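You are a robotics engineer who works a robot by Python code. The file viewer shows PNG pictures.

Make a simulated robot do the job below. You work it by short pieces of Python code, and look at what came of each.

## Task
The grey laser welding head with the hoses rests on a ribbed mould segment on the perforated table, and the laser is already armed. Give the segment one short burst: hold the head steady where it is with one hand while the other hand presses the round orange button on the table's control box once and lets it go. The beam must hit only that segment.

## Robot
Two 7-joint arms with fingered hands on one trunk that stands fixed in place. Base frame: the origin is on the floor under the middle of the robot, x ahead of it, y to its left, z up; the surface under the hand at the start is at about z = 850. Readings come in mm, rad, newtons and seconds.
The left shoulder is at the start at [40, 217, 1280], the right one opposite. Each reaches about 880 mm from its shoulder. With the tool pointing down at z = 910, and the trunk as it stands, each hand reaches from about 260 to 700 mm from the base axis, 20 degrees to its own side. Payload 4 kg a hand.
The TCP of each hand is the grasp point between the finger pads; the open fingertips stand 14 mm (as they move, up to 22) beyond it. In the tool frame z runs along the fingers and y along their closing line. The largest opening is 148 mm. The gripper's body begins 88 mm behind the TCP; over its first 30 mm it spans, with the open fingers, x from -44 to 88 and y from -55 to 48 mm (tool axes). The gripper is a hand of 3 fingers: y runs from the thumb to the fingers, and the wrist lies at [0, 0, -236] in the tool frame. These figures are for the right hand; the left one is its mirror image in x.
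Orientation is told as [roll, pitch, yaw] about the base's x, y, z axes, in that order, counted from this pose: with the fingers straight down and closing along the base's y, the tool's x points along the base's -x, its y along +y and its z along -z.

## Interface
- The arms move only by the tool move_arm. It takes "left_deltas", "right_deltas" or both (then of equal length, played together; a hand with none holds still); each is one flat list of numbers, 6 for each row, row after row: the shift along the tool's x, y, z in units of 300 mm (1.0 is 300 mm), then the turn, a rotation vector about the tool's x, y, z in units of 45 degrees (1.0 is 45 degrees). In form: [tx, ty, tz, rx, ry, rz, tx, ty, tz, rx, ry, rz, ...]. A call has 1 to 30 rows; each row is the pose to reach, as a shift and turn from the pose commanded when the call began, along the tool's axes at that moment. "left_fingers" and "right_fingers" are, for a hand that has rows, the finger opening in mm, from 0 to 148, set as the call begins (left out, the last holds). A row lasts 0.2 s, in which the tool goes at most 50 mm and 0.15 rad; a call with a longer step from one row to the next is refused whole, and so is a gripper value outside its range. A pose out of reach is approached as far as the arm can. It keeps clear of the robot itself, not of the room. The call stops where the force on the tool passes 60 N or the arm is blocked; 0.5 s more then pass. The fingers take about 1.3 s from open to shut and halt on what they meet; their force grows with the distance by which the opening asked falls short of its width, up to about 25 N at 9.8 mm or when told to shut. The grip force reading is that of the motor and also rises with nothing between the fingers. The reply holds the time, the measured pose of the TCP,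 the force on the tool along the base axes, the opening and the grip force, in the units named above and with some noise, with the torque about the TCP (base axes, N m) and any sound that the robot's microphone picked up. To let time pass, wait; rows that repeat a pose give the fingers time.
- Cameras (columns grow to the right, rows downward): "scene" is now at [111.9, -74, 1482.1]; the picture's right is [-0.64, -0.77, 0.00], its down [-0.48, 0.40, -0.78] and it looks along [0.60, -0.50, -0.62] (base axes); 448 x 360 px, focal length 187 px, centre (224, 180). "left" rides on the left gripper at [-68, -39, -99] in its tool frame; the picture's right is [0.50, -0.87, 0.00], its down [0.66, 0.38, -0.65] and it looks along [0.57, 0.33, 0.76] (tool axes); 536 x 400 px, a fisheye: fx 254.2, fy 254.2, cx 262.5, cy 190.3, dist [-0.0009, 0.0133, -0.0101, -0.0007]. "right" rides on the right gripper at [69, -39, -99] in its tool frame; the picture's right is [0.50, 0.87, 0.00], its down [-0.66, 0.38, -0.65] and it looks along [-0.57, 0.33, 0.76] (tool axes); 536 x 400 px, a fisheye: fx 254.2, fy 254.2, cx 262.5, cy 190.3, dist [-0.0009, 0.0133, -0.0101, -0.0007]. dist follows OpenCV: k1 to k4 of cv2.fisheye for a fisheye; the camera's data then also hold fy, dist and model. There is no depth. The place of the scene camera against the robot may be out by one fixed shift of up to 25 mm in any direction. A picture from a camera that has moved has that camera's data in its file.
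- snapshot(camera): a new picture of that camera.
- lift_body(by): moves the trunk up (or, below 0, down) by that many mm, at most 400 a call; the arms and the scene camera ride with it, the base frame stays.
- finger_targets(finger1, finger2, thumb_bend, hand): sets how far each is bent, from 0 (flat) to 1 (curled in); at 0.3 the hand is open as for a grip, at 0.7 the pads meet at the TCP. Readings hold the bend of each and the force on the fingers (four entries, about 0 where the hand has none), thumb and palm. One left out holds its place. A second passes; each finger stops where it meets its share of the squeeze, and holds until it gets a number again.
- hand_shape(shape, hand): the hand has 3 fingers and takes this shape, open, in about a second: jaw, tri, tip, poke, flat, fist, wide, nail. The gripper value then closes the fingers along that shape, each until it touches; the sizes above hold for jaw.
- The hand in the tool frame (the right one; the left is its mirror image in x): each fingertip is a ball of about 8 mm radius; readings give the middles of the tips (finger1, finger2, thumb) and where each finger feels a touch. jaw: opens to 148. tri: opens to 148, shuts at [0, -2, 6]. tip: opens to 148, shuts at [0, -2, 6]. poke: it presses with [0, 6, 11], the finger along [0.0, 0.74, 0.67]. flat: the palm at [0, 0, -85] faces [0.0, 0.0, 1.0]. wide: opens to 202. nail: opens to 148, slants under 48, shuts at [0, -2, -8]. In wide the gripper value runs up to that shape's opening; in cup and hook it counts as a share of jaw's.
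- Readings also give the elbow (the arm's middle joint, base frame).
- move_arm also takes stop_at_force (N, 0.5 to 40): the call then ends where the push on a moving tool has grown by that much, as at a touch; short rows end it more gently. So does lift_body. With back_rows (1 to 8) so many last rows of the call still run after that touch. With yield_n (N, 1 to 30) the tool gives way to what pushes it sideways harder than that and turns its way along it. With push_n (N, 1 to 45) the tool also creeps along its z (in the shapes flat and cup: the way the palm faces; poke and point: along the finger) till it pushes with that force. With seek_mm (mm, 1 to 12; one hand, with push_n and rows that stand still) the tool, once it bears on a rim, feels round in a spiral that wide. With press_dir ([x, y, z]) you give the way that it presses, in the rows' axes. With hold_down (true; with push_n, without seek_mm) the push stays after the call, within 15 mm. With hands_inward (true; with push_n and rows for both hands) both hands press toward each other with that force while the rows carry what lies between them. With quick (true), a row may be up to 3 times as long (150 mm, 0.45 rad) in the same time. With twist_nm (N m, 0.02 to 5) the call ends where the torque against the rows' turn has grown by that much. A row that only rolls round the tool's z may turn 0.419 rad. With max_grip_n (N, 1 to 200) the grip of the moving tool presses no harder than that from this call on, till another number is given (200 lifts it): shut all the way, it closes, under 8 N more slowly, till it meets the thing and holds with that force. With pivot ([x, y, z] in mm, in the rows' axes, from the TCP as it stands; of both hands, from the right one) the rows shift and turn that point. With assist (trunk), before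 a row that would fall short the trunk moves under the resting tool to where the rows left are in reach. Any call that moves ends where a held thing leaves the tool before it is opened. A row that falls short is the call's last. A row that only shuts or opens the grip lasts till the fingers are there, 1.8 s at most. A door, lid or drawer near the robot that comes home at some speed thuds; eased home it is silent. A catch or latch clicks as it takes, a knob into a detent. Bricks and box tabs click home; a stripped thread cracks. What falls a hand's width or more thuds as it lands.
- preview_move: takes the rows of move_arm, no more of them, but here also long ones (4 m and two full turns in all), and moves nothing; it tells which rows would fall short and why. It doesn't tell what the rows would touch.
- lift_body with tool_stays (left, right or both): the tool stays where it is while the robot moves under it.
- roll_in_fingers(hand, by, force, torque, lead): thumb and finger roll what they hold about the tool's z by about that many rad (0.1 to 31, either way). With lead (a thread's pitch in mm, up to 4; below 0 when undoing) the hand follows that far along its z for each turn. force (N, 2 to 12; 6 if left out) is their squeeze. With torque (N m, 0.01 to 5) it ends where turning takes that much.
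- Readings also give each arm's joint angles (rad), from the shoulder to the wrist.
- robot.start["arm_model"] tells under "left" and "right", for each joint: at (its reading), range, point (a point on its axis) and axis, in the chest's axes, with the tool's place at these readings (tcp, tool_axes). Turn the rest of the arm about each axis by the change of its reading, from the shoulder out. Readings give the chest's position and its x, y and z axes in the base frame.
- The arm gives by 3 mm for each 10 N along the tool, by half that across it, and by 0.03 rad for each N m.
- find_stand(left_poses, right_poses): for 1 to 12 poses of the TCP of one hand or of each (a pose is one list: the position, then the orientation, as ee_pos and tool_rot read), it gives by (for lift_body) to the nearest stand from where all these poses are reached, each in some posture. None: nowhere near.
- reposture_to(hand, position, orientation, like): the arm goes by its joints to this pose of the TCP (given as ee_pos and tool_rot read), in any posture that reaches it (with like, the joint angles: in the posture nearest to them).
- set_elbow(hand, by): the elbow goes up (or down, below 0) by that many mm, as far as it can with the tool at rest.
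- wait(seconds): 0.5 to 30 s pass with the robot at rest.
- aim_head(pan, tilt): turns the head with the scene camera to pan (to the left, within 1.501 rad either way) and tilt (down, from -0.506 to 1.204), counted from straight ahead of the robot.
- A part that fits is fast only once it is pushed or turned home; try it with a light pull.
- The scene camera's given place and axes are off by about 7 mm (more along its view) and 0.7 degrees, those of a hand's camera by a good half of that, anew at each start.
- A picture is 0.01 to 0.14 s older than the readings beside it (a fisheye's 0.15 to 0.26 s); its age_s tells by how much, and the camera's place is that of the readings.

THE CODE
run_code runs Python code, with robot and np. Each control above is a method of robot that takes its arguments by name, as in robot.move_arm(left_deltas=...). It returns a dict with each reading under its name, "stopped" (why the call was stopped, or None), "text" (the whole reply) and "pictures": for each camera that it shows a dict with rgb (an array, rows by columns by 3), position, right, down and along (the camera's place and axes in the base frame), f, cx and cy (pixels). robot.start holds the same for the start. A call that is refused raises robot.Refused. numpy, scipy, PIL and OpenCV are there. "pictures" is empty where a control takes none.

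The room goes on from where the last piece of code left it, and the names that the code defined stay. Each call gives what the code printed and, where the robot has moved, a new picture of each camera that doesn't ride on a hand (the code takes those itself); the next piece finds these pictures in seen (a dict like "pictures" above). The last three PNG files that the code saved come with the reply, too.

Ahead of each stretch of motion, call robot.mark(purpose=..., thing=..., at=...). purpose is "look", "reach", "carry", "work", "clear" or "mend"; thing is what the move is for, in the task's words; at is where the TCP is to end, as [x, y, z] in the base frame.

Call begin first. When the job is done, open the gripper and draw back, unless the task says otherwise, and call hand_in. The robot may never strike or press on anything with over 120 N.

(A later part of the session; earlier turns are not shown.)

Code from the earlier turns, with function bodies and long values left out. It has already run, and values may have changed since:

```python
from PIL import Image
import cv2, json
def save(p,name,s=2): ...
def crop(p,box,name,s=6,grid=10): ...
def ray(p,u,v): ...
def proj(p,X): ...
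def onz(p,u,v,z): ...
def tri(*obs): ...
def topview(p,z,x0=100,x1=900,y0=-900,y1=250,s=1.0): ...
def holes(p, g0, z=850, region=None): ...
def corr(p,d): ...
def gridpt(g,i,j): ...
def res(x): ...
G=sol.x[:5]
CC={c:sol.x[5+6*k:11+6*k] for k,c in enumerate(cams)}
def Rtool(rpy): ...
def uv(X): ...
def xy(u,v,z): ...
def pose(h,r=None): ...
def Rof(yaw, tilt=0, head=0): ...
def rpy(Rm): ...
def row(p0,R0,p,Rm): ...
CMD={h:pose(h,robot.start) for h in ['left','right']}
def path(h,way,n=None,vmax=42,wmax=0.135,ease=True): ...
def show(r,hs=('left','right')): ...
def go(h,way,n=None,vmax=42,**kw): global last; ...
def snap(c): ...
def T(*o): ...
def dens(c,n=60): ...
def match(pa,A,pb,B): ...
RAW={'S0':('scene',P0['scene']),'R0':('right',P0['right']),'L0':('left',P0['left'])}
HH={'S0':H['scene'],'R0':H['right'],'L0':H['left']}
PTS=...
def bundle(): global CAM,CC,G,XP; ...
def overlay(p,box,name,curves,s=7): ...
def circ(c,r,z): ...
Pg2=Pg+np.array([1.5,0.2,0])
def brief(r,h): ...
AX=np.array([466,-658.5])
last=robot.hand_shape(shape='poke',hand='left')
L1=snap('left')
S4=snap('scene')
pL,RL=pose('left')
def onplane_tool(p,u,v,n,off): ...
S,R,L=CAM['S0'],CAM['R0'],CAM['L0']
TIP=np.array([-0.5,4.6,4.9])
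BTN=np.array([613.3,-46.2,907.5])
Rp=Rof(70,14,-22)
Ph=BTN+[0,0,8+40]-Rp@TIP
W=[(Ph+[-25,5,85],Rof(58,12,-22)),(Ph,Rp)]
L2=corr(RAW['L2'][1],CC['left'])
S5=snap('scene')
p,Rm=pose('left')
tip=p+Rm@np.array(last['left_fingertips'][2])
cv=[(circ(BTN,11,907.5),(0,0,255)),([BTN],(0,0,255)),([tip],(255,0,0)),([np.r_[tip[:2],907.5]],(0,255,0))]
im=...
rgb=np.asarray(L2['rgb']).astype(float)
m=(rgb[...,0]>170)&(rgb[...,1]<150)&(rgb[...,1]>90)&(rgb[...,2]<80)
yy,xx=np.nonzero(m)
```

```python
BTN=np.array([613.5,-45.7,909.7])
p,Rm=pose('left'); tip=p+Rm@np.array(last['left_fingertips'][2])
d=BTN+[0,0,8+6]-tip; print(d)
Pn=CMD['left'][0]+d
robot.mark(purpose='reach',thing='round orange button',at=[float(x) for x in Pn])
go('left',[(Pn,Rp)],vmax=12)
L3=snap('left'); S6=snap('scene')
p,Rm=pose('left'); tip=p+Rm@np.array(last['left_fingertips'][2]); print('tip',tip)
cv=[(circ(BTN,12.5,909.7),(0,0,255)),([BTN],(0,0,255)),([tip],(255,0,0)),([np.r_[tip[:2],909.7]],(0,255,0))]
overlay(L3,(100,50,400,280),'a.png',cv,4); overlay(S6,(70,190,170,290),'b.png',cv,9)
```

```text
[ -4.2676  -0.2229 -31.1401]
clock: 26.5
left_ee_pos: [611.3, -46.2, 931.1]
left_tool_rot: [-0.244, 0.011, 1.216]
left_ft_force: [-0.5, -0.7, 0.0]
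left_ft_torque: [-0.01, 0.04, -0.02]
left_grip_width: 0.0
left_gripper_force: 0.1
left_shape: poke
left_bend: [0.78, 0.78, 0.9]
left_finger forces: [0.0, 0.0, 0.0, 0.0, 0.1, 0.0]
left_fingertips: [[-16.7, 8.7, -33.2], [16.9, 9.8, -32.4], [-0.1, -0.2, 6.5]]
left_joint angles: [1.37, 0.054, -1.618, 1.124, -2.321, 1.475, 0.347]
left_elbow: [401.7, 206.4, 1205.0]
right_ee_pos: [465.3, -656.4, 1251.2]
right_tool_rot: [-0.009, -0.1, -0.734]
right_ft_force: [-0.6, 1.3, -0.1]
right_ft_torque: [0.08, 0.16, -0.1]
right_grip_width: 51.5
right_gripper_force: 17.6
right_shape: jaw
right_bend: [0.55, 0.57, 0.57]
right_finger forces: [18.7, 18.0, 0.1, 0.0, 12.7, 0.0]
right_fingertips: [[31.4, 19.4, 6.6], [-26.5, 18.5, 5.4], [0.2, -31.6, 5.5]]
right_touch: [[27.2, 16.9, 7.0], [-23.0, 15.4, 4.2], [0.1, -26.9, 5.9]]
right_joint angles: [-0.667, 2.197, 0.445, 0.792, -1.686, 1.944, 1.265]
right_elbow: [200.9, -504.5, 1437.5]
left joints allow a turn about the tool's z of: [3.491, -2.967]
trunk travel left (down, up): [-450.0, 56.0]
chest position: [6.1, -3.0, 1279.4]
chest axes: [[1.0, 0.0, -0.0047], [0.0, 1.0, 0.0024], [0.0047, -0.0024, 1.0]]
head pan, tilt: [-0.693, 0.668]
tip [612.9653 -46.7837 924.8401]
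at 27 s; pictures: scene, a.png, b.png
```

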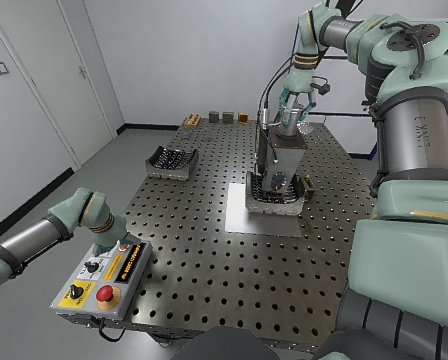

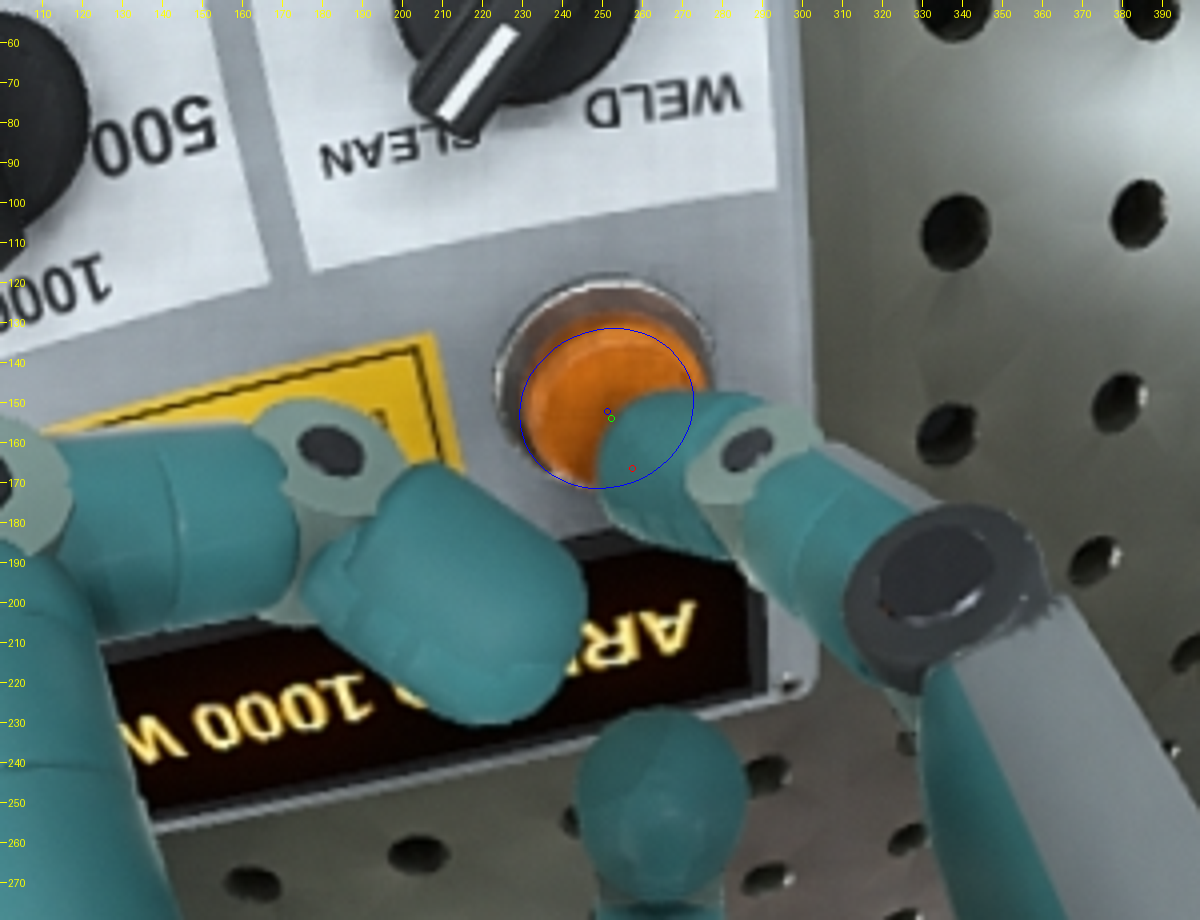

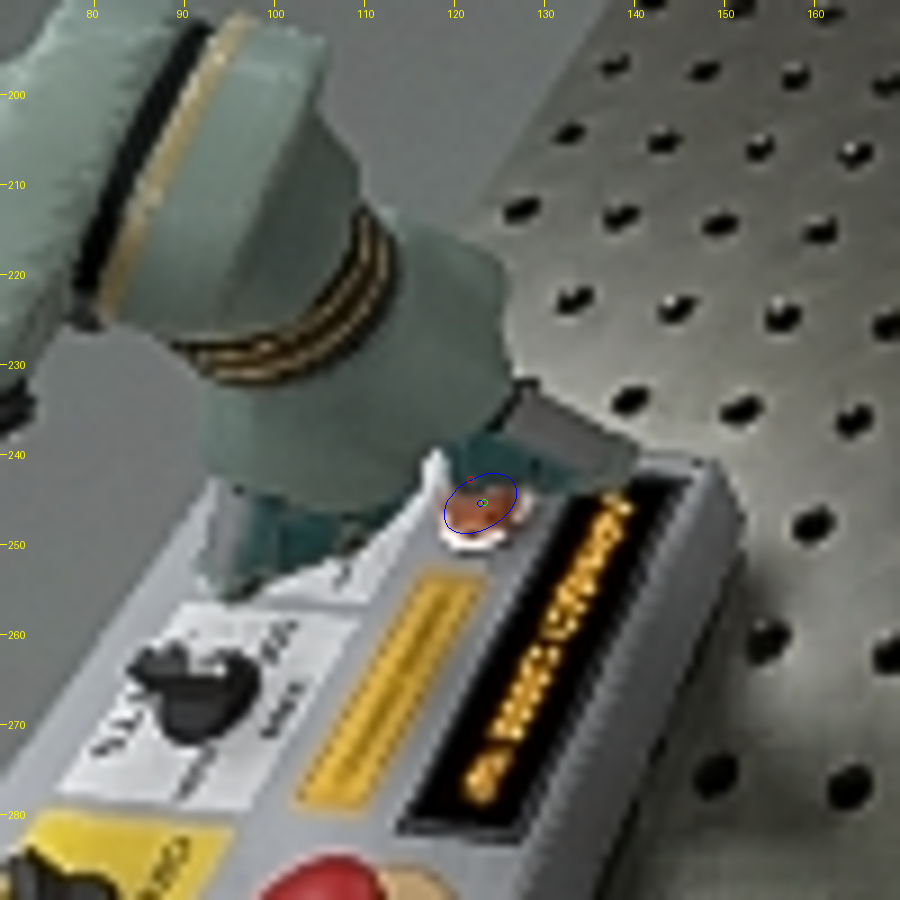

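```python
Rb=snap('right')
p0,R0=CMD['left']; lat=np.array([-1.0,1.6,0])
rows=[]
for k,dz in enumerate([3,6,8,10,12,14,16,18,20,22]):
    rows+=row(p0,R0,p0+lat*min(1,(k+1)/2)+[0,0,-dz],R0)
for up in [3,18,30]:
    rows+=row(p0,R0,p0+lat+[0,0,up],R0)
robot.mark(purpose='work',thing='round orange button',at=[float(x) for x in p0+lat+[0,0,-13]])
last=robot.move_arm(left_deltas=[float(x) for x in rows],stop_at_force=9,back_rows=3)
print(last['text'])
CMD['left']=(pose('left')[0],R0)
L4=snap('left'); S7=snap('scene'); Ra=snap('right')
save(L4,'a.png',2); crop(S7,(215,90,335,240),'b.png',7); save(Ra,'c.png',2)
```

```text
clock: 32.3
left_ee_pos: [610.4, -45.8, 975.4]
left_tool_rot: [-0.249, 0.011, 1.219]
left_ft_force: [0.6, -0.7, 1.1]
left_ft_torque: [-0.01, -0.03, 0.0]
left_grip_width: 0.0
left_gripper_force: 0.2
left_shape: poke
left_bend: [0.78, 0.78, 0.91]
left_finger forces: [0.0, 0.0, 0.0, 0.0, 0.0, 0.0]
left_fingertips: [[-16.7, 8.7, -33.2], [16.9, 9.8, -32.4], [-0.1, -0.2, 6.5]]
left_joint angles: [1.452, 0.079, -1.611, 1.194, -2.292, 1.539, 0.353]
left_elbow: [407.1, 218.1, 1235.2]
right_ee_pos: [465.0, -655.9, 1251.1]
right_tool_rot: [-0.006, -0.096, -0.739]
right_ft_force: [-0.6, -1.9, 2.0]
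right_ft_torque: [0.08, 0.13, -0.1]
right_grip_width: 51.4
right_gripper_force: 18.4
right_shape: jaw
right_bend: [0.55, 0.57, 0.56]
right_finger forces: [18.4, 17.8, 0.0, 0.1, 14.3, 0.0]
right_fingertips: [[30.6, 19.1, 5.7], [-26.4, 17.9, 4.7], [0.0, -33.4, 5.8]]
right_touch: [[27.2, 17.1, 5.7], [-21.4, 16.1, 5.2], [-0.1, -27.9, 5.6]]
right_joint angles: [-0.67, 2.201, 0.445, 0.785, -1.682, 1.951, 1.264]
right_elbow: [203.6, -504.8, 1440.8]
left joints allow a turn about the tool's z of: [3.491, -2.967]
a touch in row 7; it went on from row 11
trunk travel left (down, up): [-450.0, 56.0]
chest position: [5.8, -3.2, 1279.4]
chest axes: [[1.0, 0.0, -0.0044], [0.0, 1.0, 0.0026], [0.0044, -0.0026, 1.0]]
head pan, tilt: [-0.693, 0.668]
heard: click
at 32 s; pictures: scene, a.png, b.png, c.png
```

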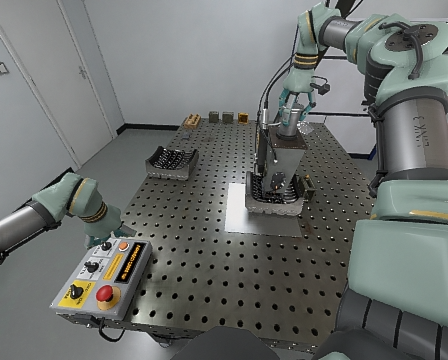

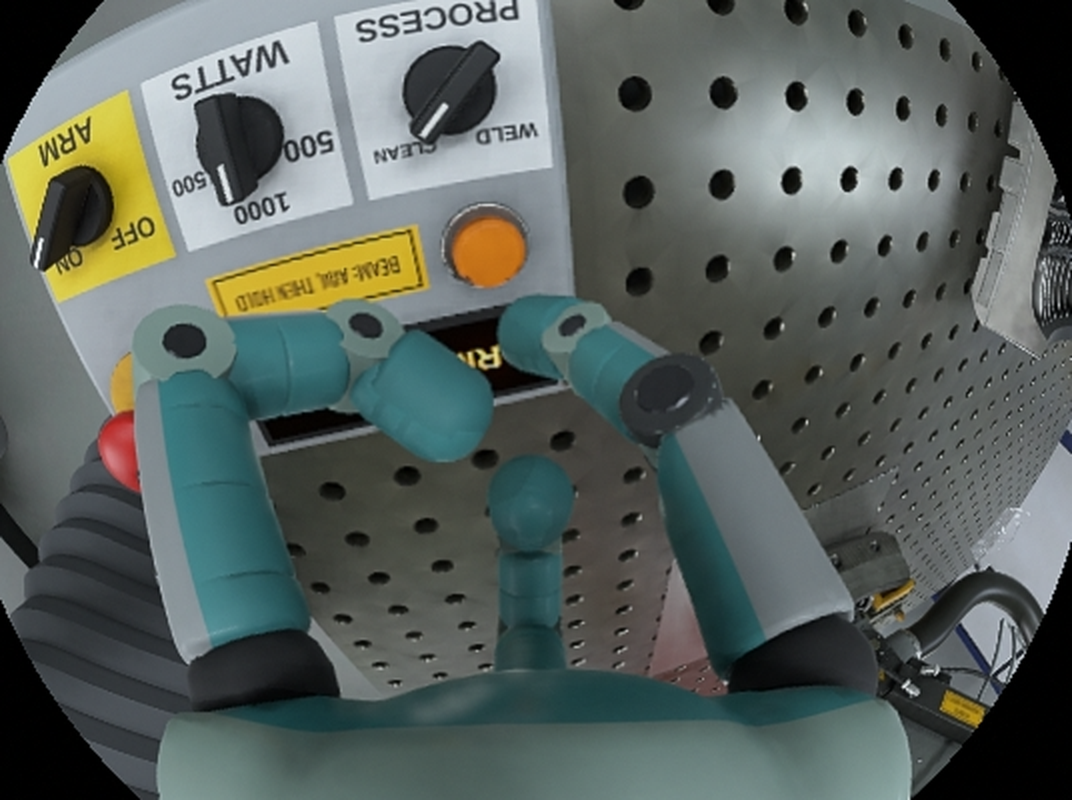

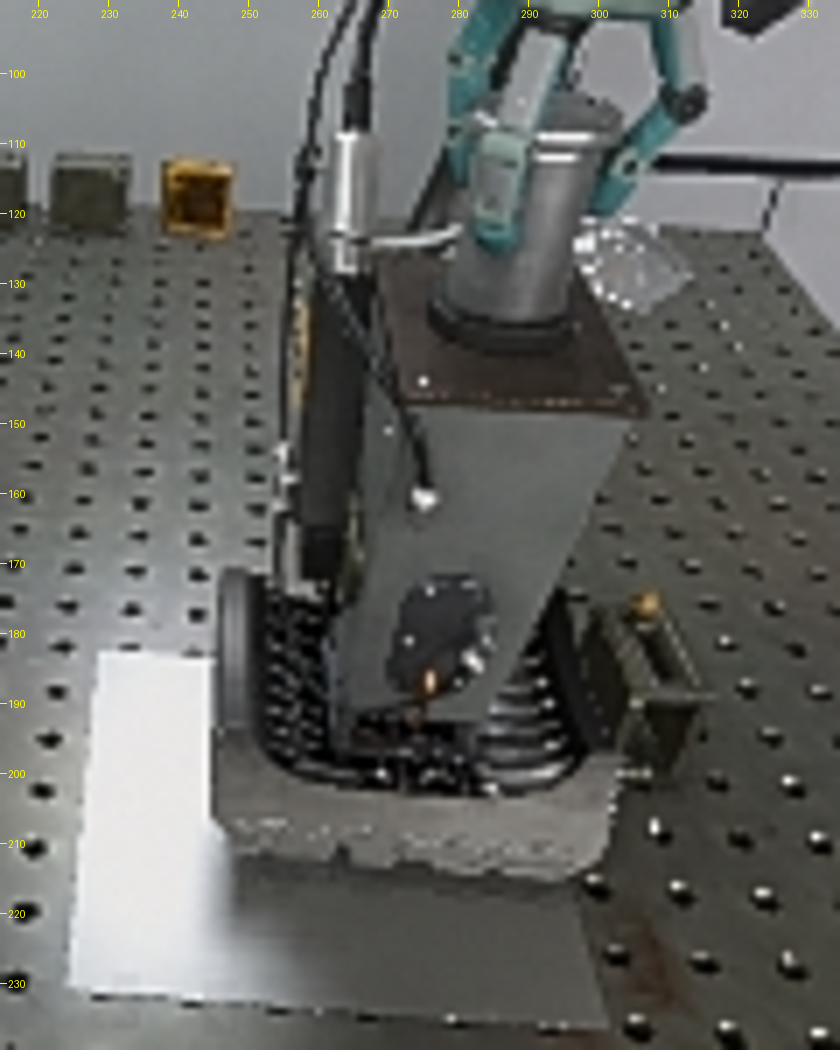

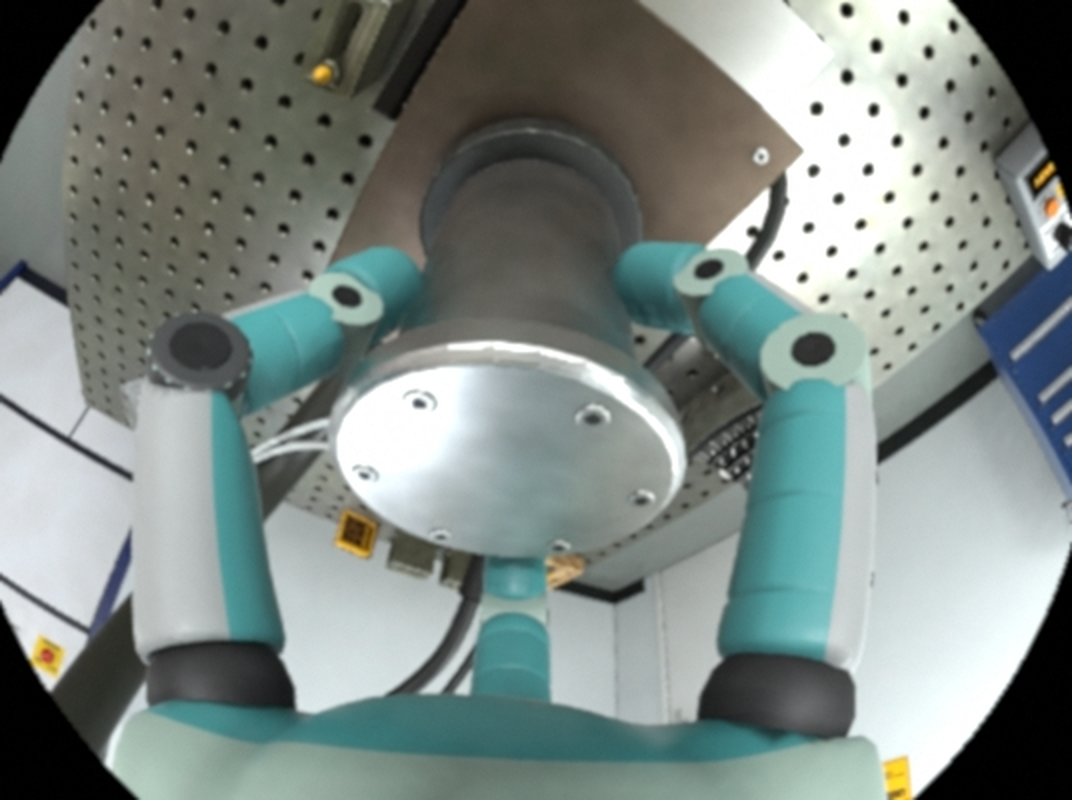

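```python
def disp(p,name,s=5):
    us=np.arange(500,275,-1/s); vs=np.arange(318,420,1/s)
    U,V=np.meshgrid(us,vs)
    X=np.stack([(U+V)/2**.5,(V-U)/2**.5,np.full_like(U,901)],-1)
    D=X-p['position']; c=np.stack([D@p['right'],D@p['down'],D@p['along']],-1)
    if p.get('model')=='fisheye':
        r=np.hypot(c[...,0],c[...,1])+1e-9; t=np.arctan2(r,c[...,2]); k=p['dist']
        td=t*(1+k[0]*t**2+k[1]*t**4+k[2]*t**6+k[3]*t**8)
        u=p['cx']+p['f']*td*c[...,0]/r; v=p['cy']+p['fy']*td*c[...,1]/r
    else: u=p['cx']+p['f']*c[...,0]/c[...,2]; v=p['cy']+p['f']*c[...,1]/c[...,2]
    return cv2.remap(np.asarray(p['rgb']).astype(np.uint8),u.astype(np.float32),v.astype(np.float32),cv2.INTER_CUBIC)
S8=snap('scene'); L5=snap('left')
Image.fromarray(np.vstack([disp(p,'',3) for p in (S5,S7,S8)])).save('a.png')
Image.fromarray(np.vstack([disp(p,'',3) for p in (L3,L4,L5)])).save('b.png')
```

```text
at 35 s; pictures: a.png, b.png
```

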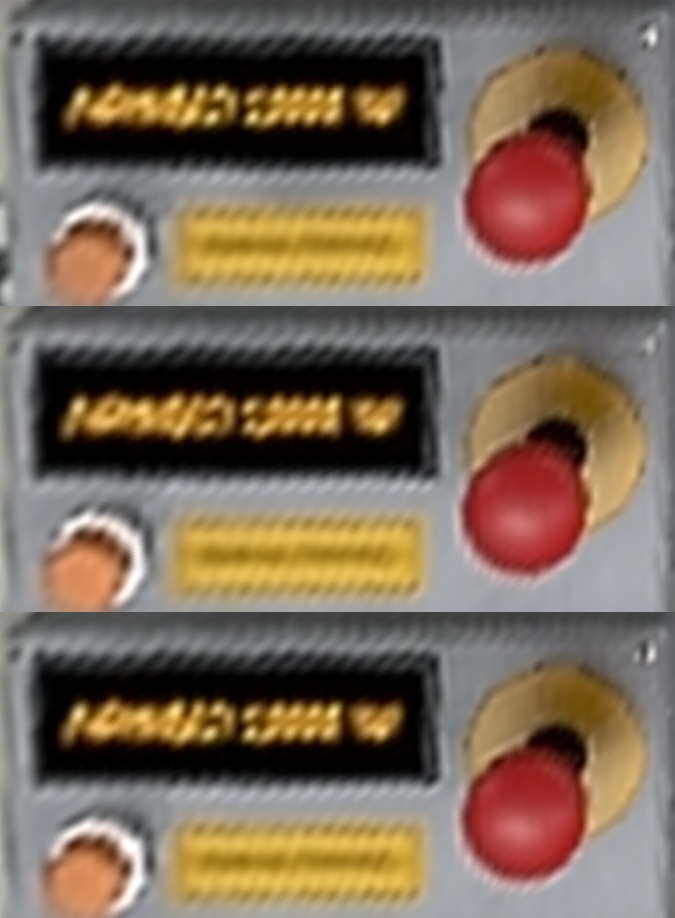

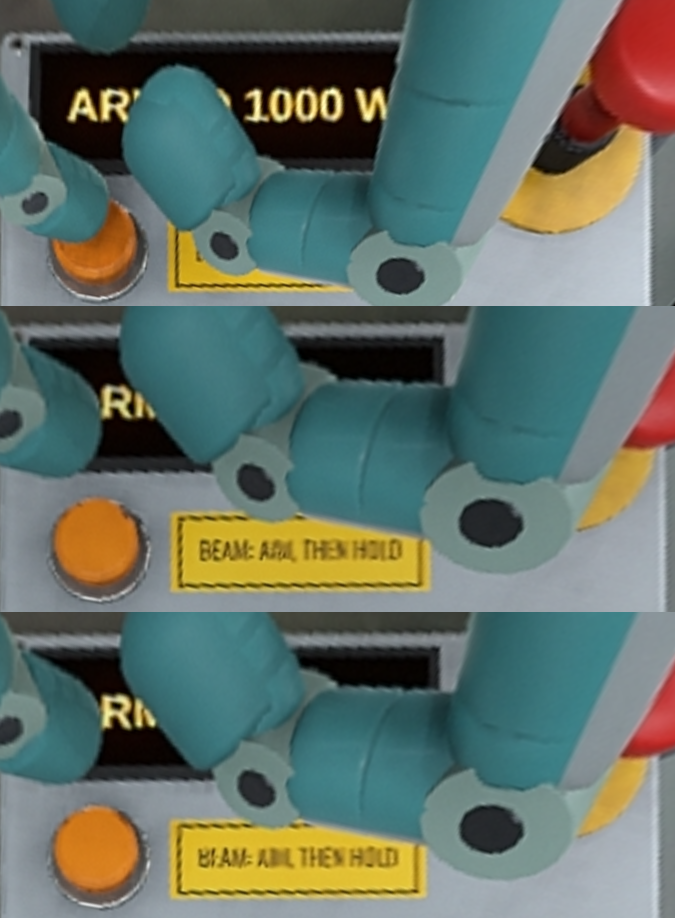

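```python
PR=np.array([392,-515,1345.]); PLf=np.array([545,-5,1110.])
WR=[(Pg2+[-4,6,40],Rof(-42,8,-46)),((440,-612,1322),Rof(-43,10,-46)),(PR,Rof(-44,10,-46))]
WL=[(CMD['left'][0]+[-15,8,55],Rp),(PLf,Rp)]
rr=[0.]*18+path('right',WR,vmax=30); n=len(rr)//6
rl=path('left',WL,n=n)
pv=robot.preview_move(left_deltas=rl,right_deltas=rr)['text']; print(n,pv)
if pv.startswith('every row is in reach'):
    robot.mark(purpose='clear',thing='laser welding head and orange button',at=[float(x) for x in PR])
    last=robot.move_arm(left_deltas=rl,right_deltas=rr,right_fingers=148,left_fingers=148)
    CMD['right']=WR[-1]; CMD['left']=WL[-1]
    print(last['text'])
    R9=snap('right'); S9=snap('scene'); L9=snap('left')
    cv=[(circ(AX,35,1286),(255,0,0))]+[([XP[k]],(255,255,0)) for k in ['FR','FL','sFL','sFR','fit']]
    overlay(R9,(60,0,360,300),'a.png',cv,4); overlay(S9,(215,80,335,240),'b.png',cv,7); save(L9,'c.png',2)
```

```text
13 every row is in reach
left fingertips at the last pose, as now bent (base frame): [[534.0, 18.0, 1140.0], [523.0, -14.0, 1139.0], [546.0, -5.0, 1104.0]]
right fingertips at the last pose, as now bent (base frame): [[385.0, -479.0, 1335.0], [425.0, -519.0, 1346.0], [370.0, -537.0, 1341.0]]
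clock: 41.3
left_ee_pos: [544.4, -4.6, 1110.9]
left_tool_rot: [-0.249, 0.011, 1.219]
left_ft_force: [-0.1, 0.4, 0.1]
left_ft_torque: [-0.01, -0.01, 0.02]
left_grip_width: 0.0
left_gripper_force: 0.0
left_shape: poke
left_bend: [0.78, 0.78, 0.91]
left_finger forces: [0.0, 0.1, 0.0, 0.0, 0.1, 0.1]
left_fingertips: [[-16.7, 8.7, -33.2], [16.9, 9.8, -32.4], [-0.1, -0.2, 6.5]]
left_joint angles: [1.698, 0.269, -1.559, 1.623, -2.203, 1.768, 0.466]
left_elbow: [397.4, 285.5, 1325.1]
right_ee_pos: [392.7, -512.9, 1346.7]
right_tool_rot: [-0.004, -0.17, -0.766]
right_ft_force: [0.1, -0.2, 0.5]
right_ft_torque: [0.04, 0.03, -0.01]
right_grip_width: 148.3
right_gripper_force: 0.0
right_shape: jaw
right_bend: [0.3, 0.3, 0.3]
right_finger forces: [0.0, 0.1, 0.0, 0.0, 0.0, 0.0]
right_fingertips: [[71.4, 41.1, 6.7], [-71.1, 41.1, 6.4], [0.4, -82.9, 5.5]]
right_joint angles: [-0.106, 2.199, 0.382, 1.515, -1.806, 2.107, 1.77]
right_elbow: [92.0, -506.4, 1501.2]
left joints allow a turn about the tool's z of: [3.491, -2.967]
right joints allow a turn about the tool's z of: [1.571, -4.712]
trunk travel left (down, up): [-450.0, 56.0]
chest position: [6.1, -2.1, 1279.4]
chest axes: [[1.0, 0.0, -0.004], [0.0, 1.0, 0.0018], [0.004, -0.0018, 1.0]]
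head pan, tilt: [-0.693, 0.668]
at 41 s; pictures: scene, a.png, b.png, c.png
```

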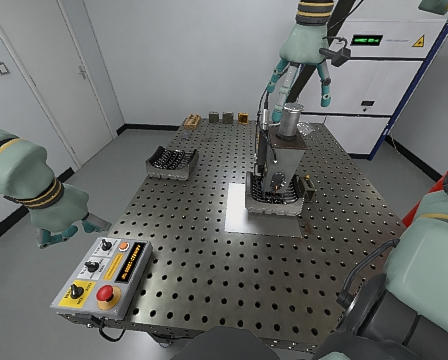

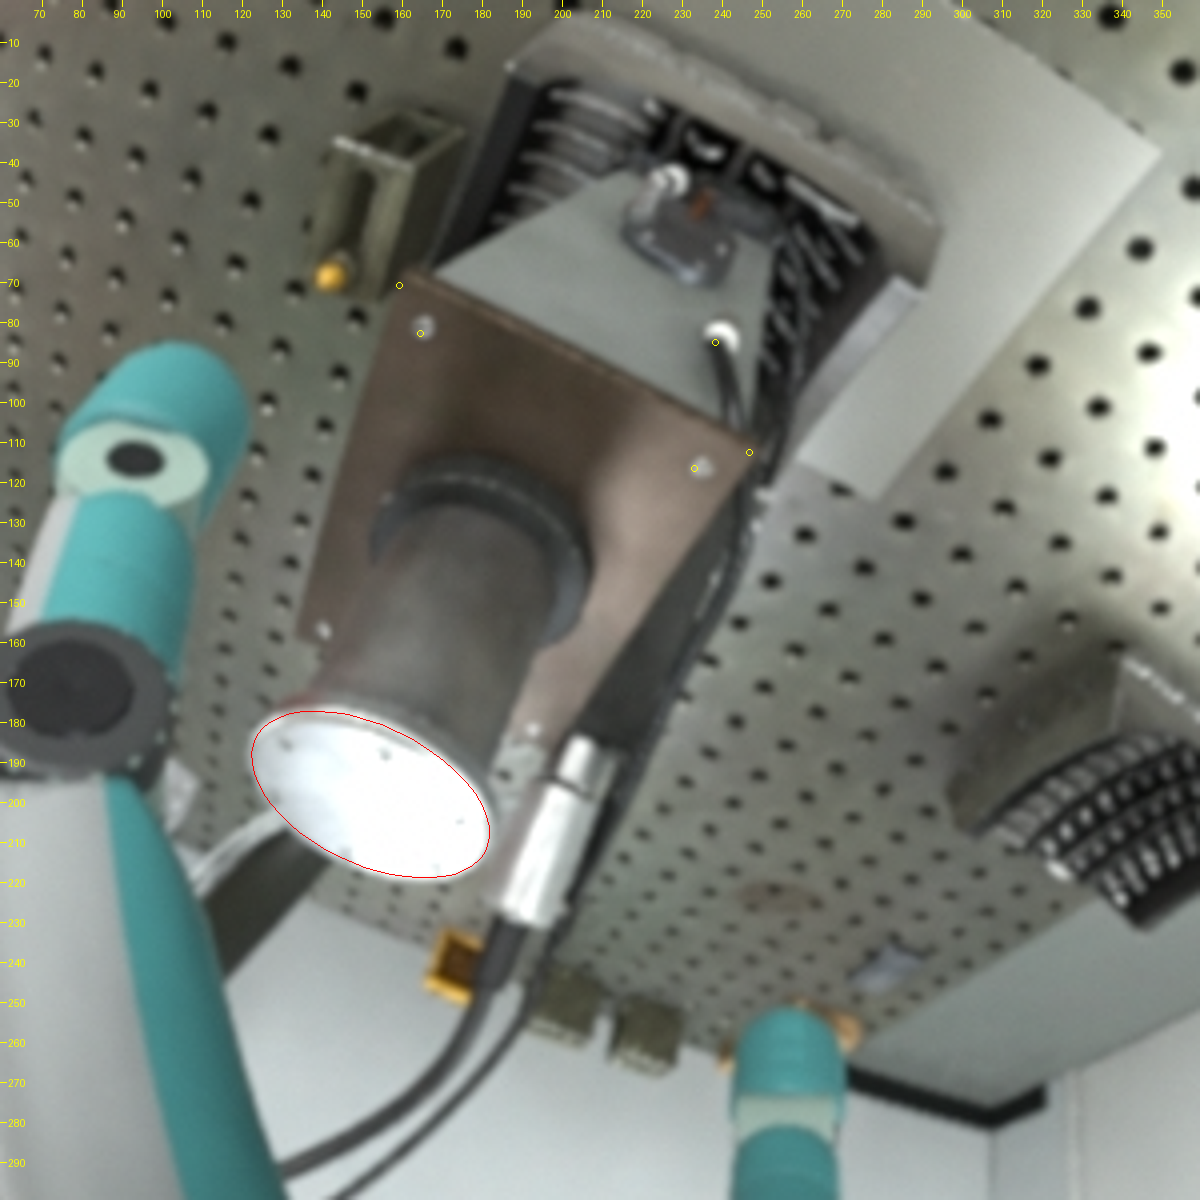

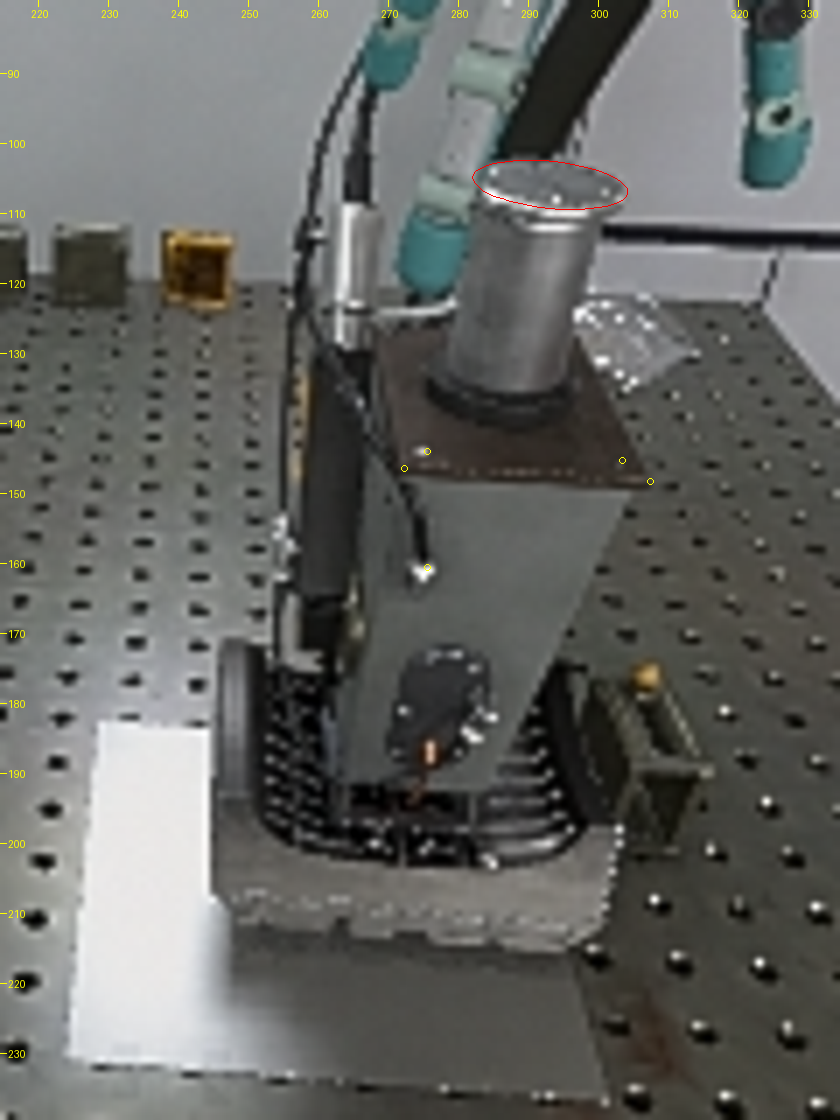

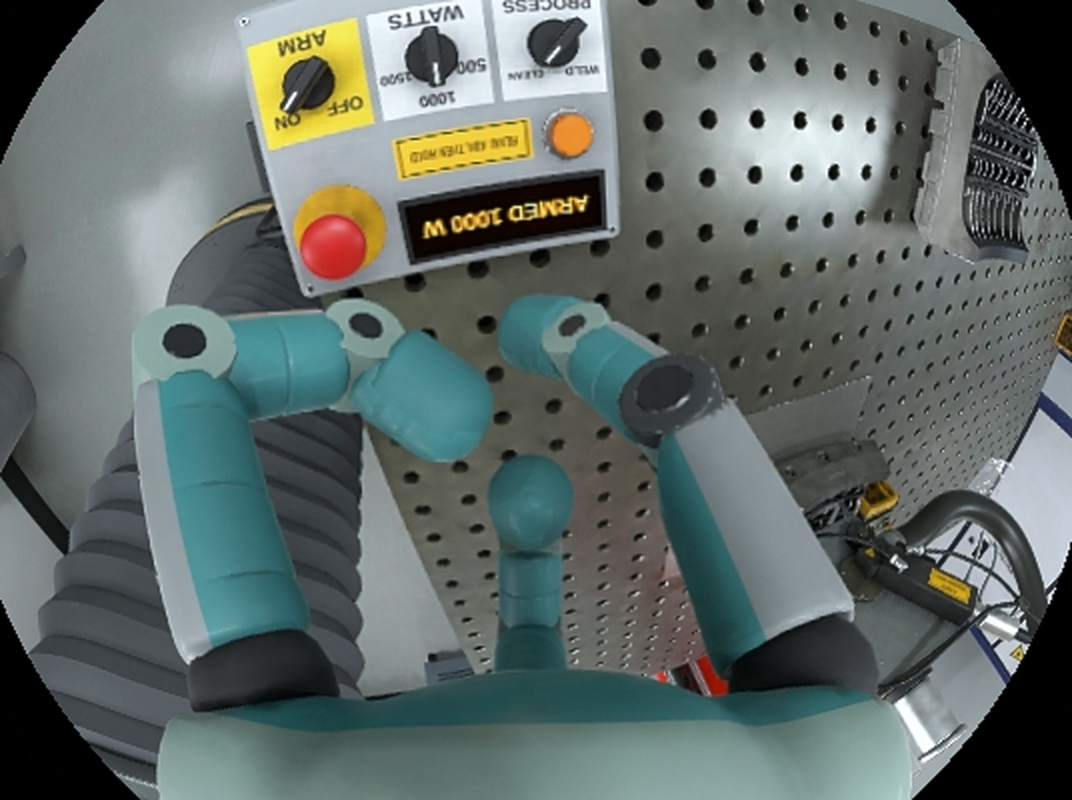

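```python
robot.mark(purpose='clear',thing='round orange button',at=[545,-5,1110])
last=robot.hand_shape(shape='jaw',hand='left')
brief(last,'left')
```

```text
42.2 None {'ee_pos': [544.4, -4.6, 1110.9], 'tool_rot': [-0.249, 0.011, 1.219], 'ft_force': [-0.1, 0.9, 0.2], 'ft_torque': [0.01, -0.01, 0.01], 'grip_width': 147.2, 'gripper_force': 0.1, 'shape': 'jaw', 'bend': [0.31, 0.31, 0.31], 'finger forces': [0.0, 0.0, 0.0, 0.0, 0.0, 0.0], 'fingertips': [[-70.5, 40.5, 5.0], [70.3, 40.0, 5.7], [0.8, -78.0, 7.9]]}
at 42 s; pictures: scene
```

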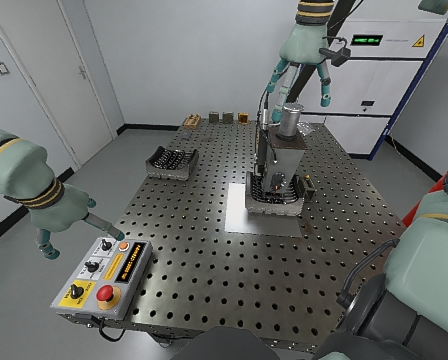

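Request:
hand_in()

```text
Handed in.
```

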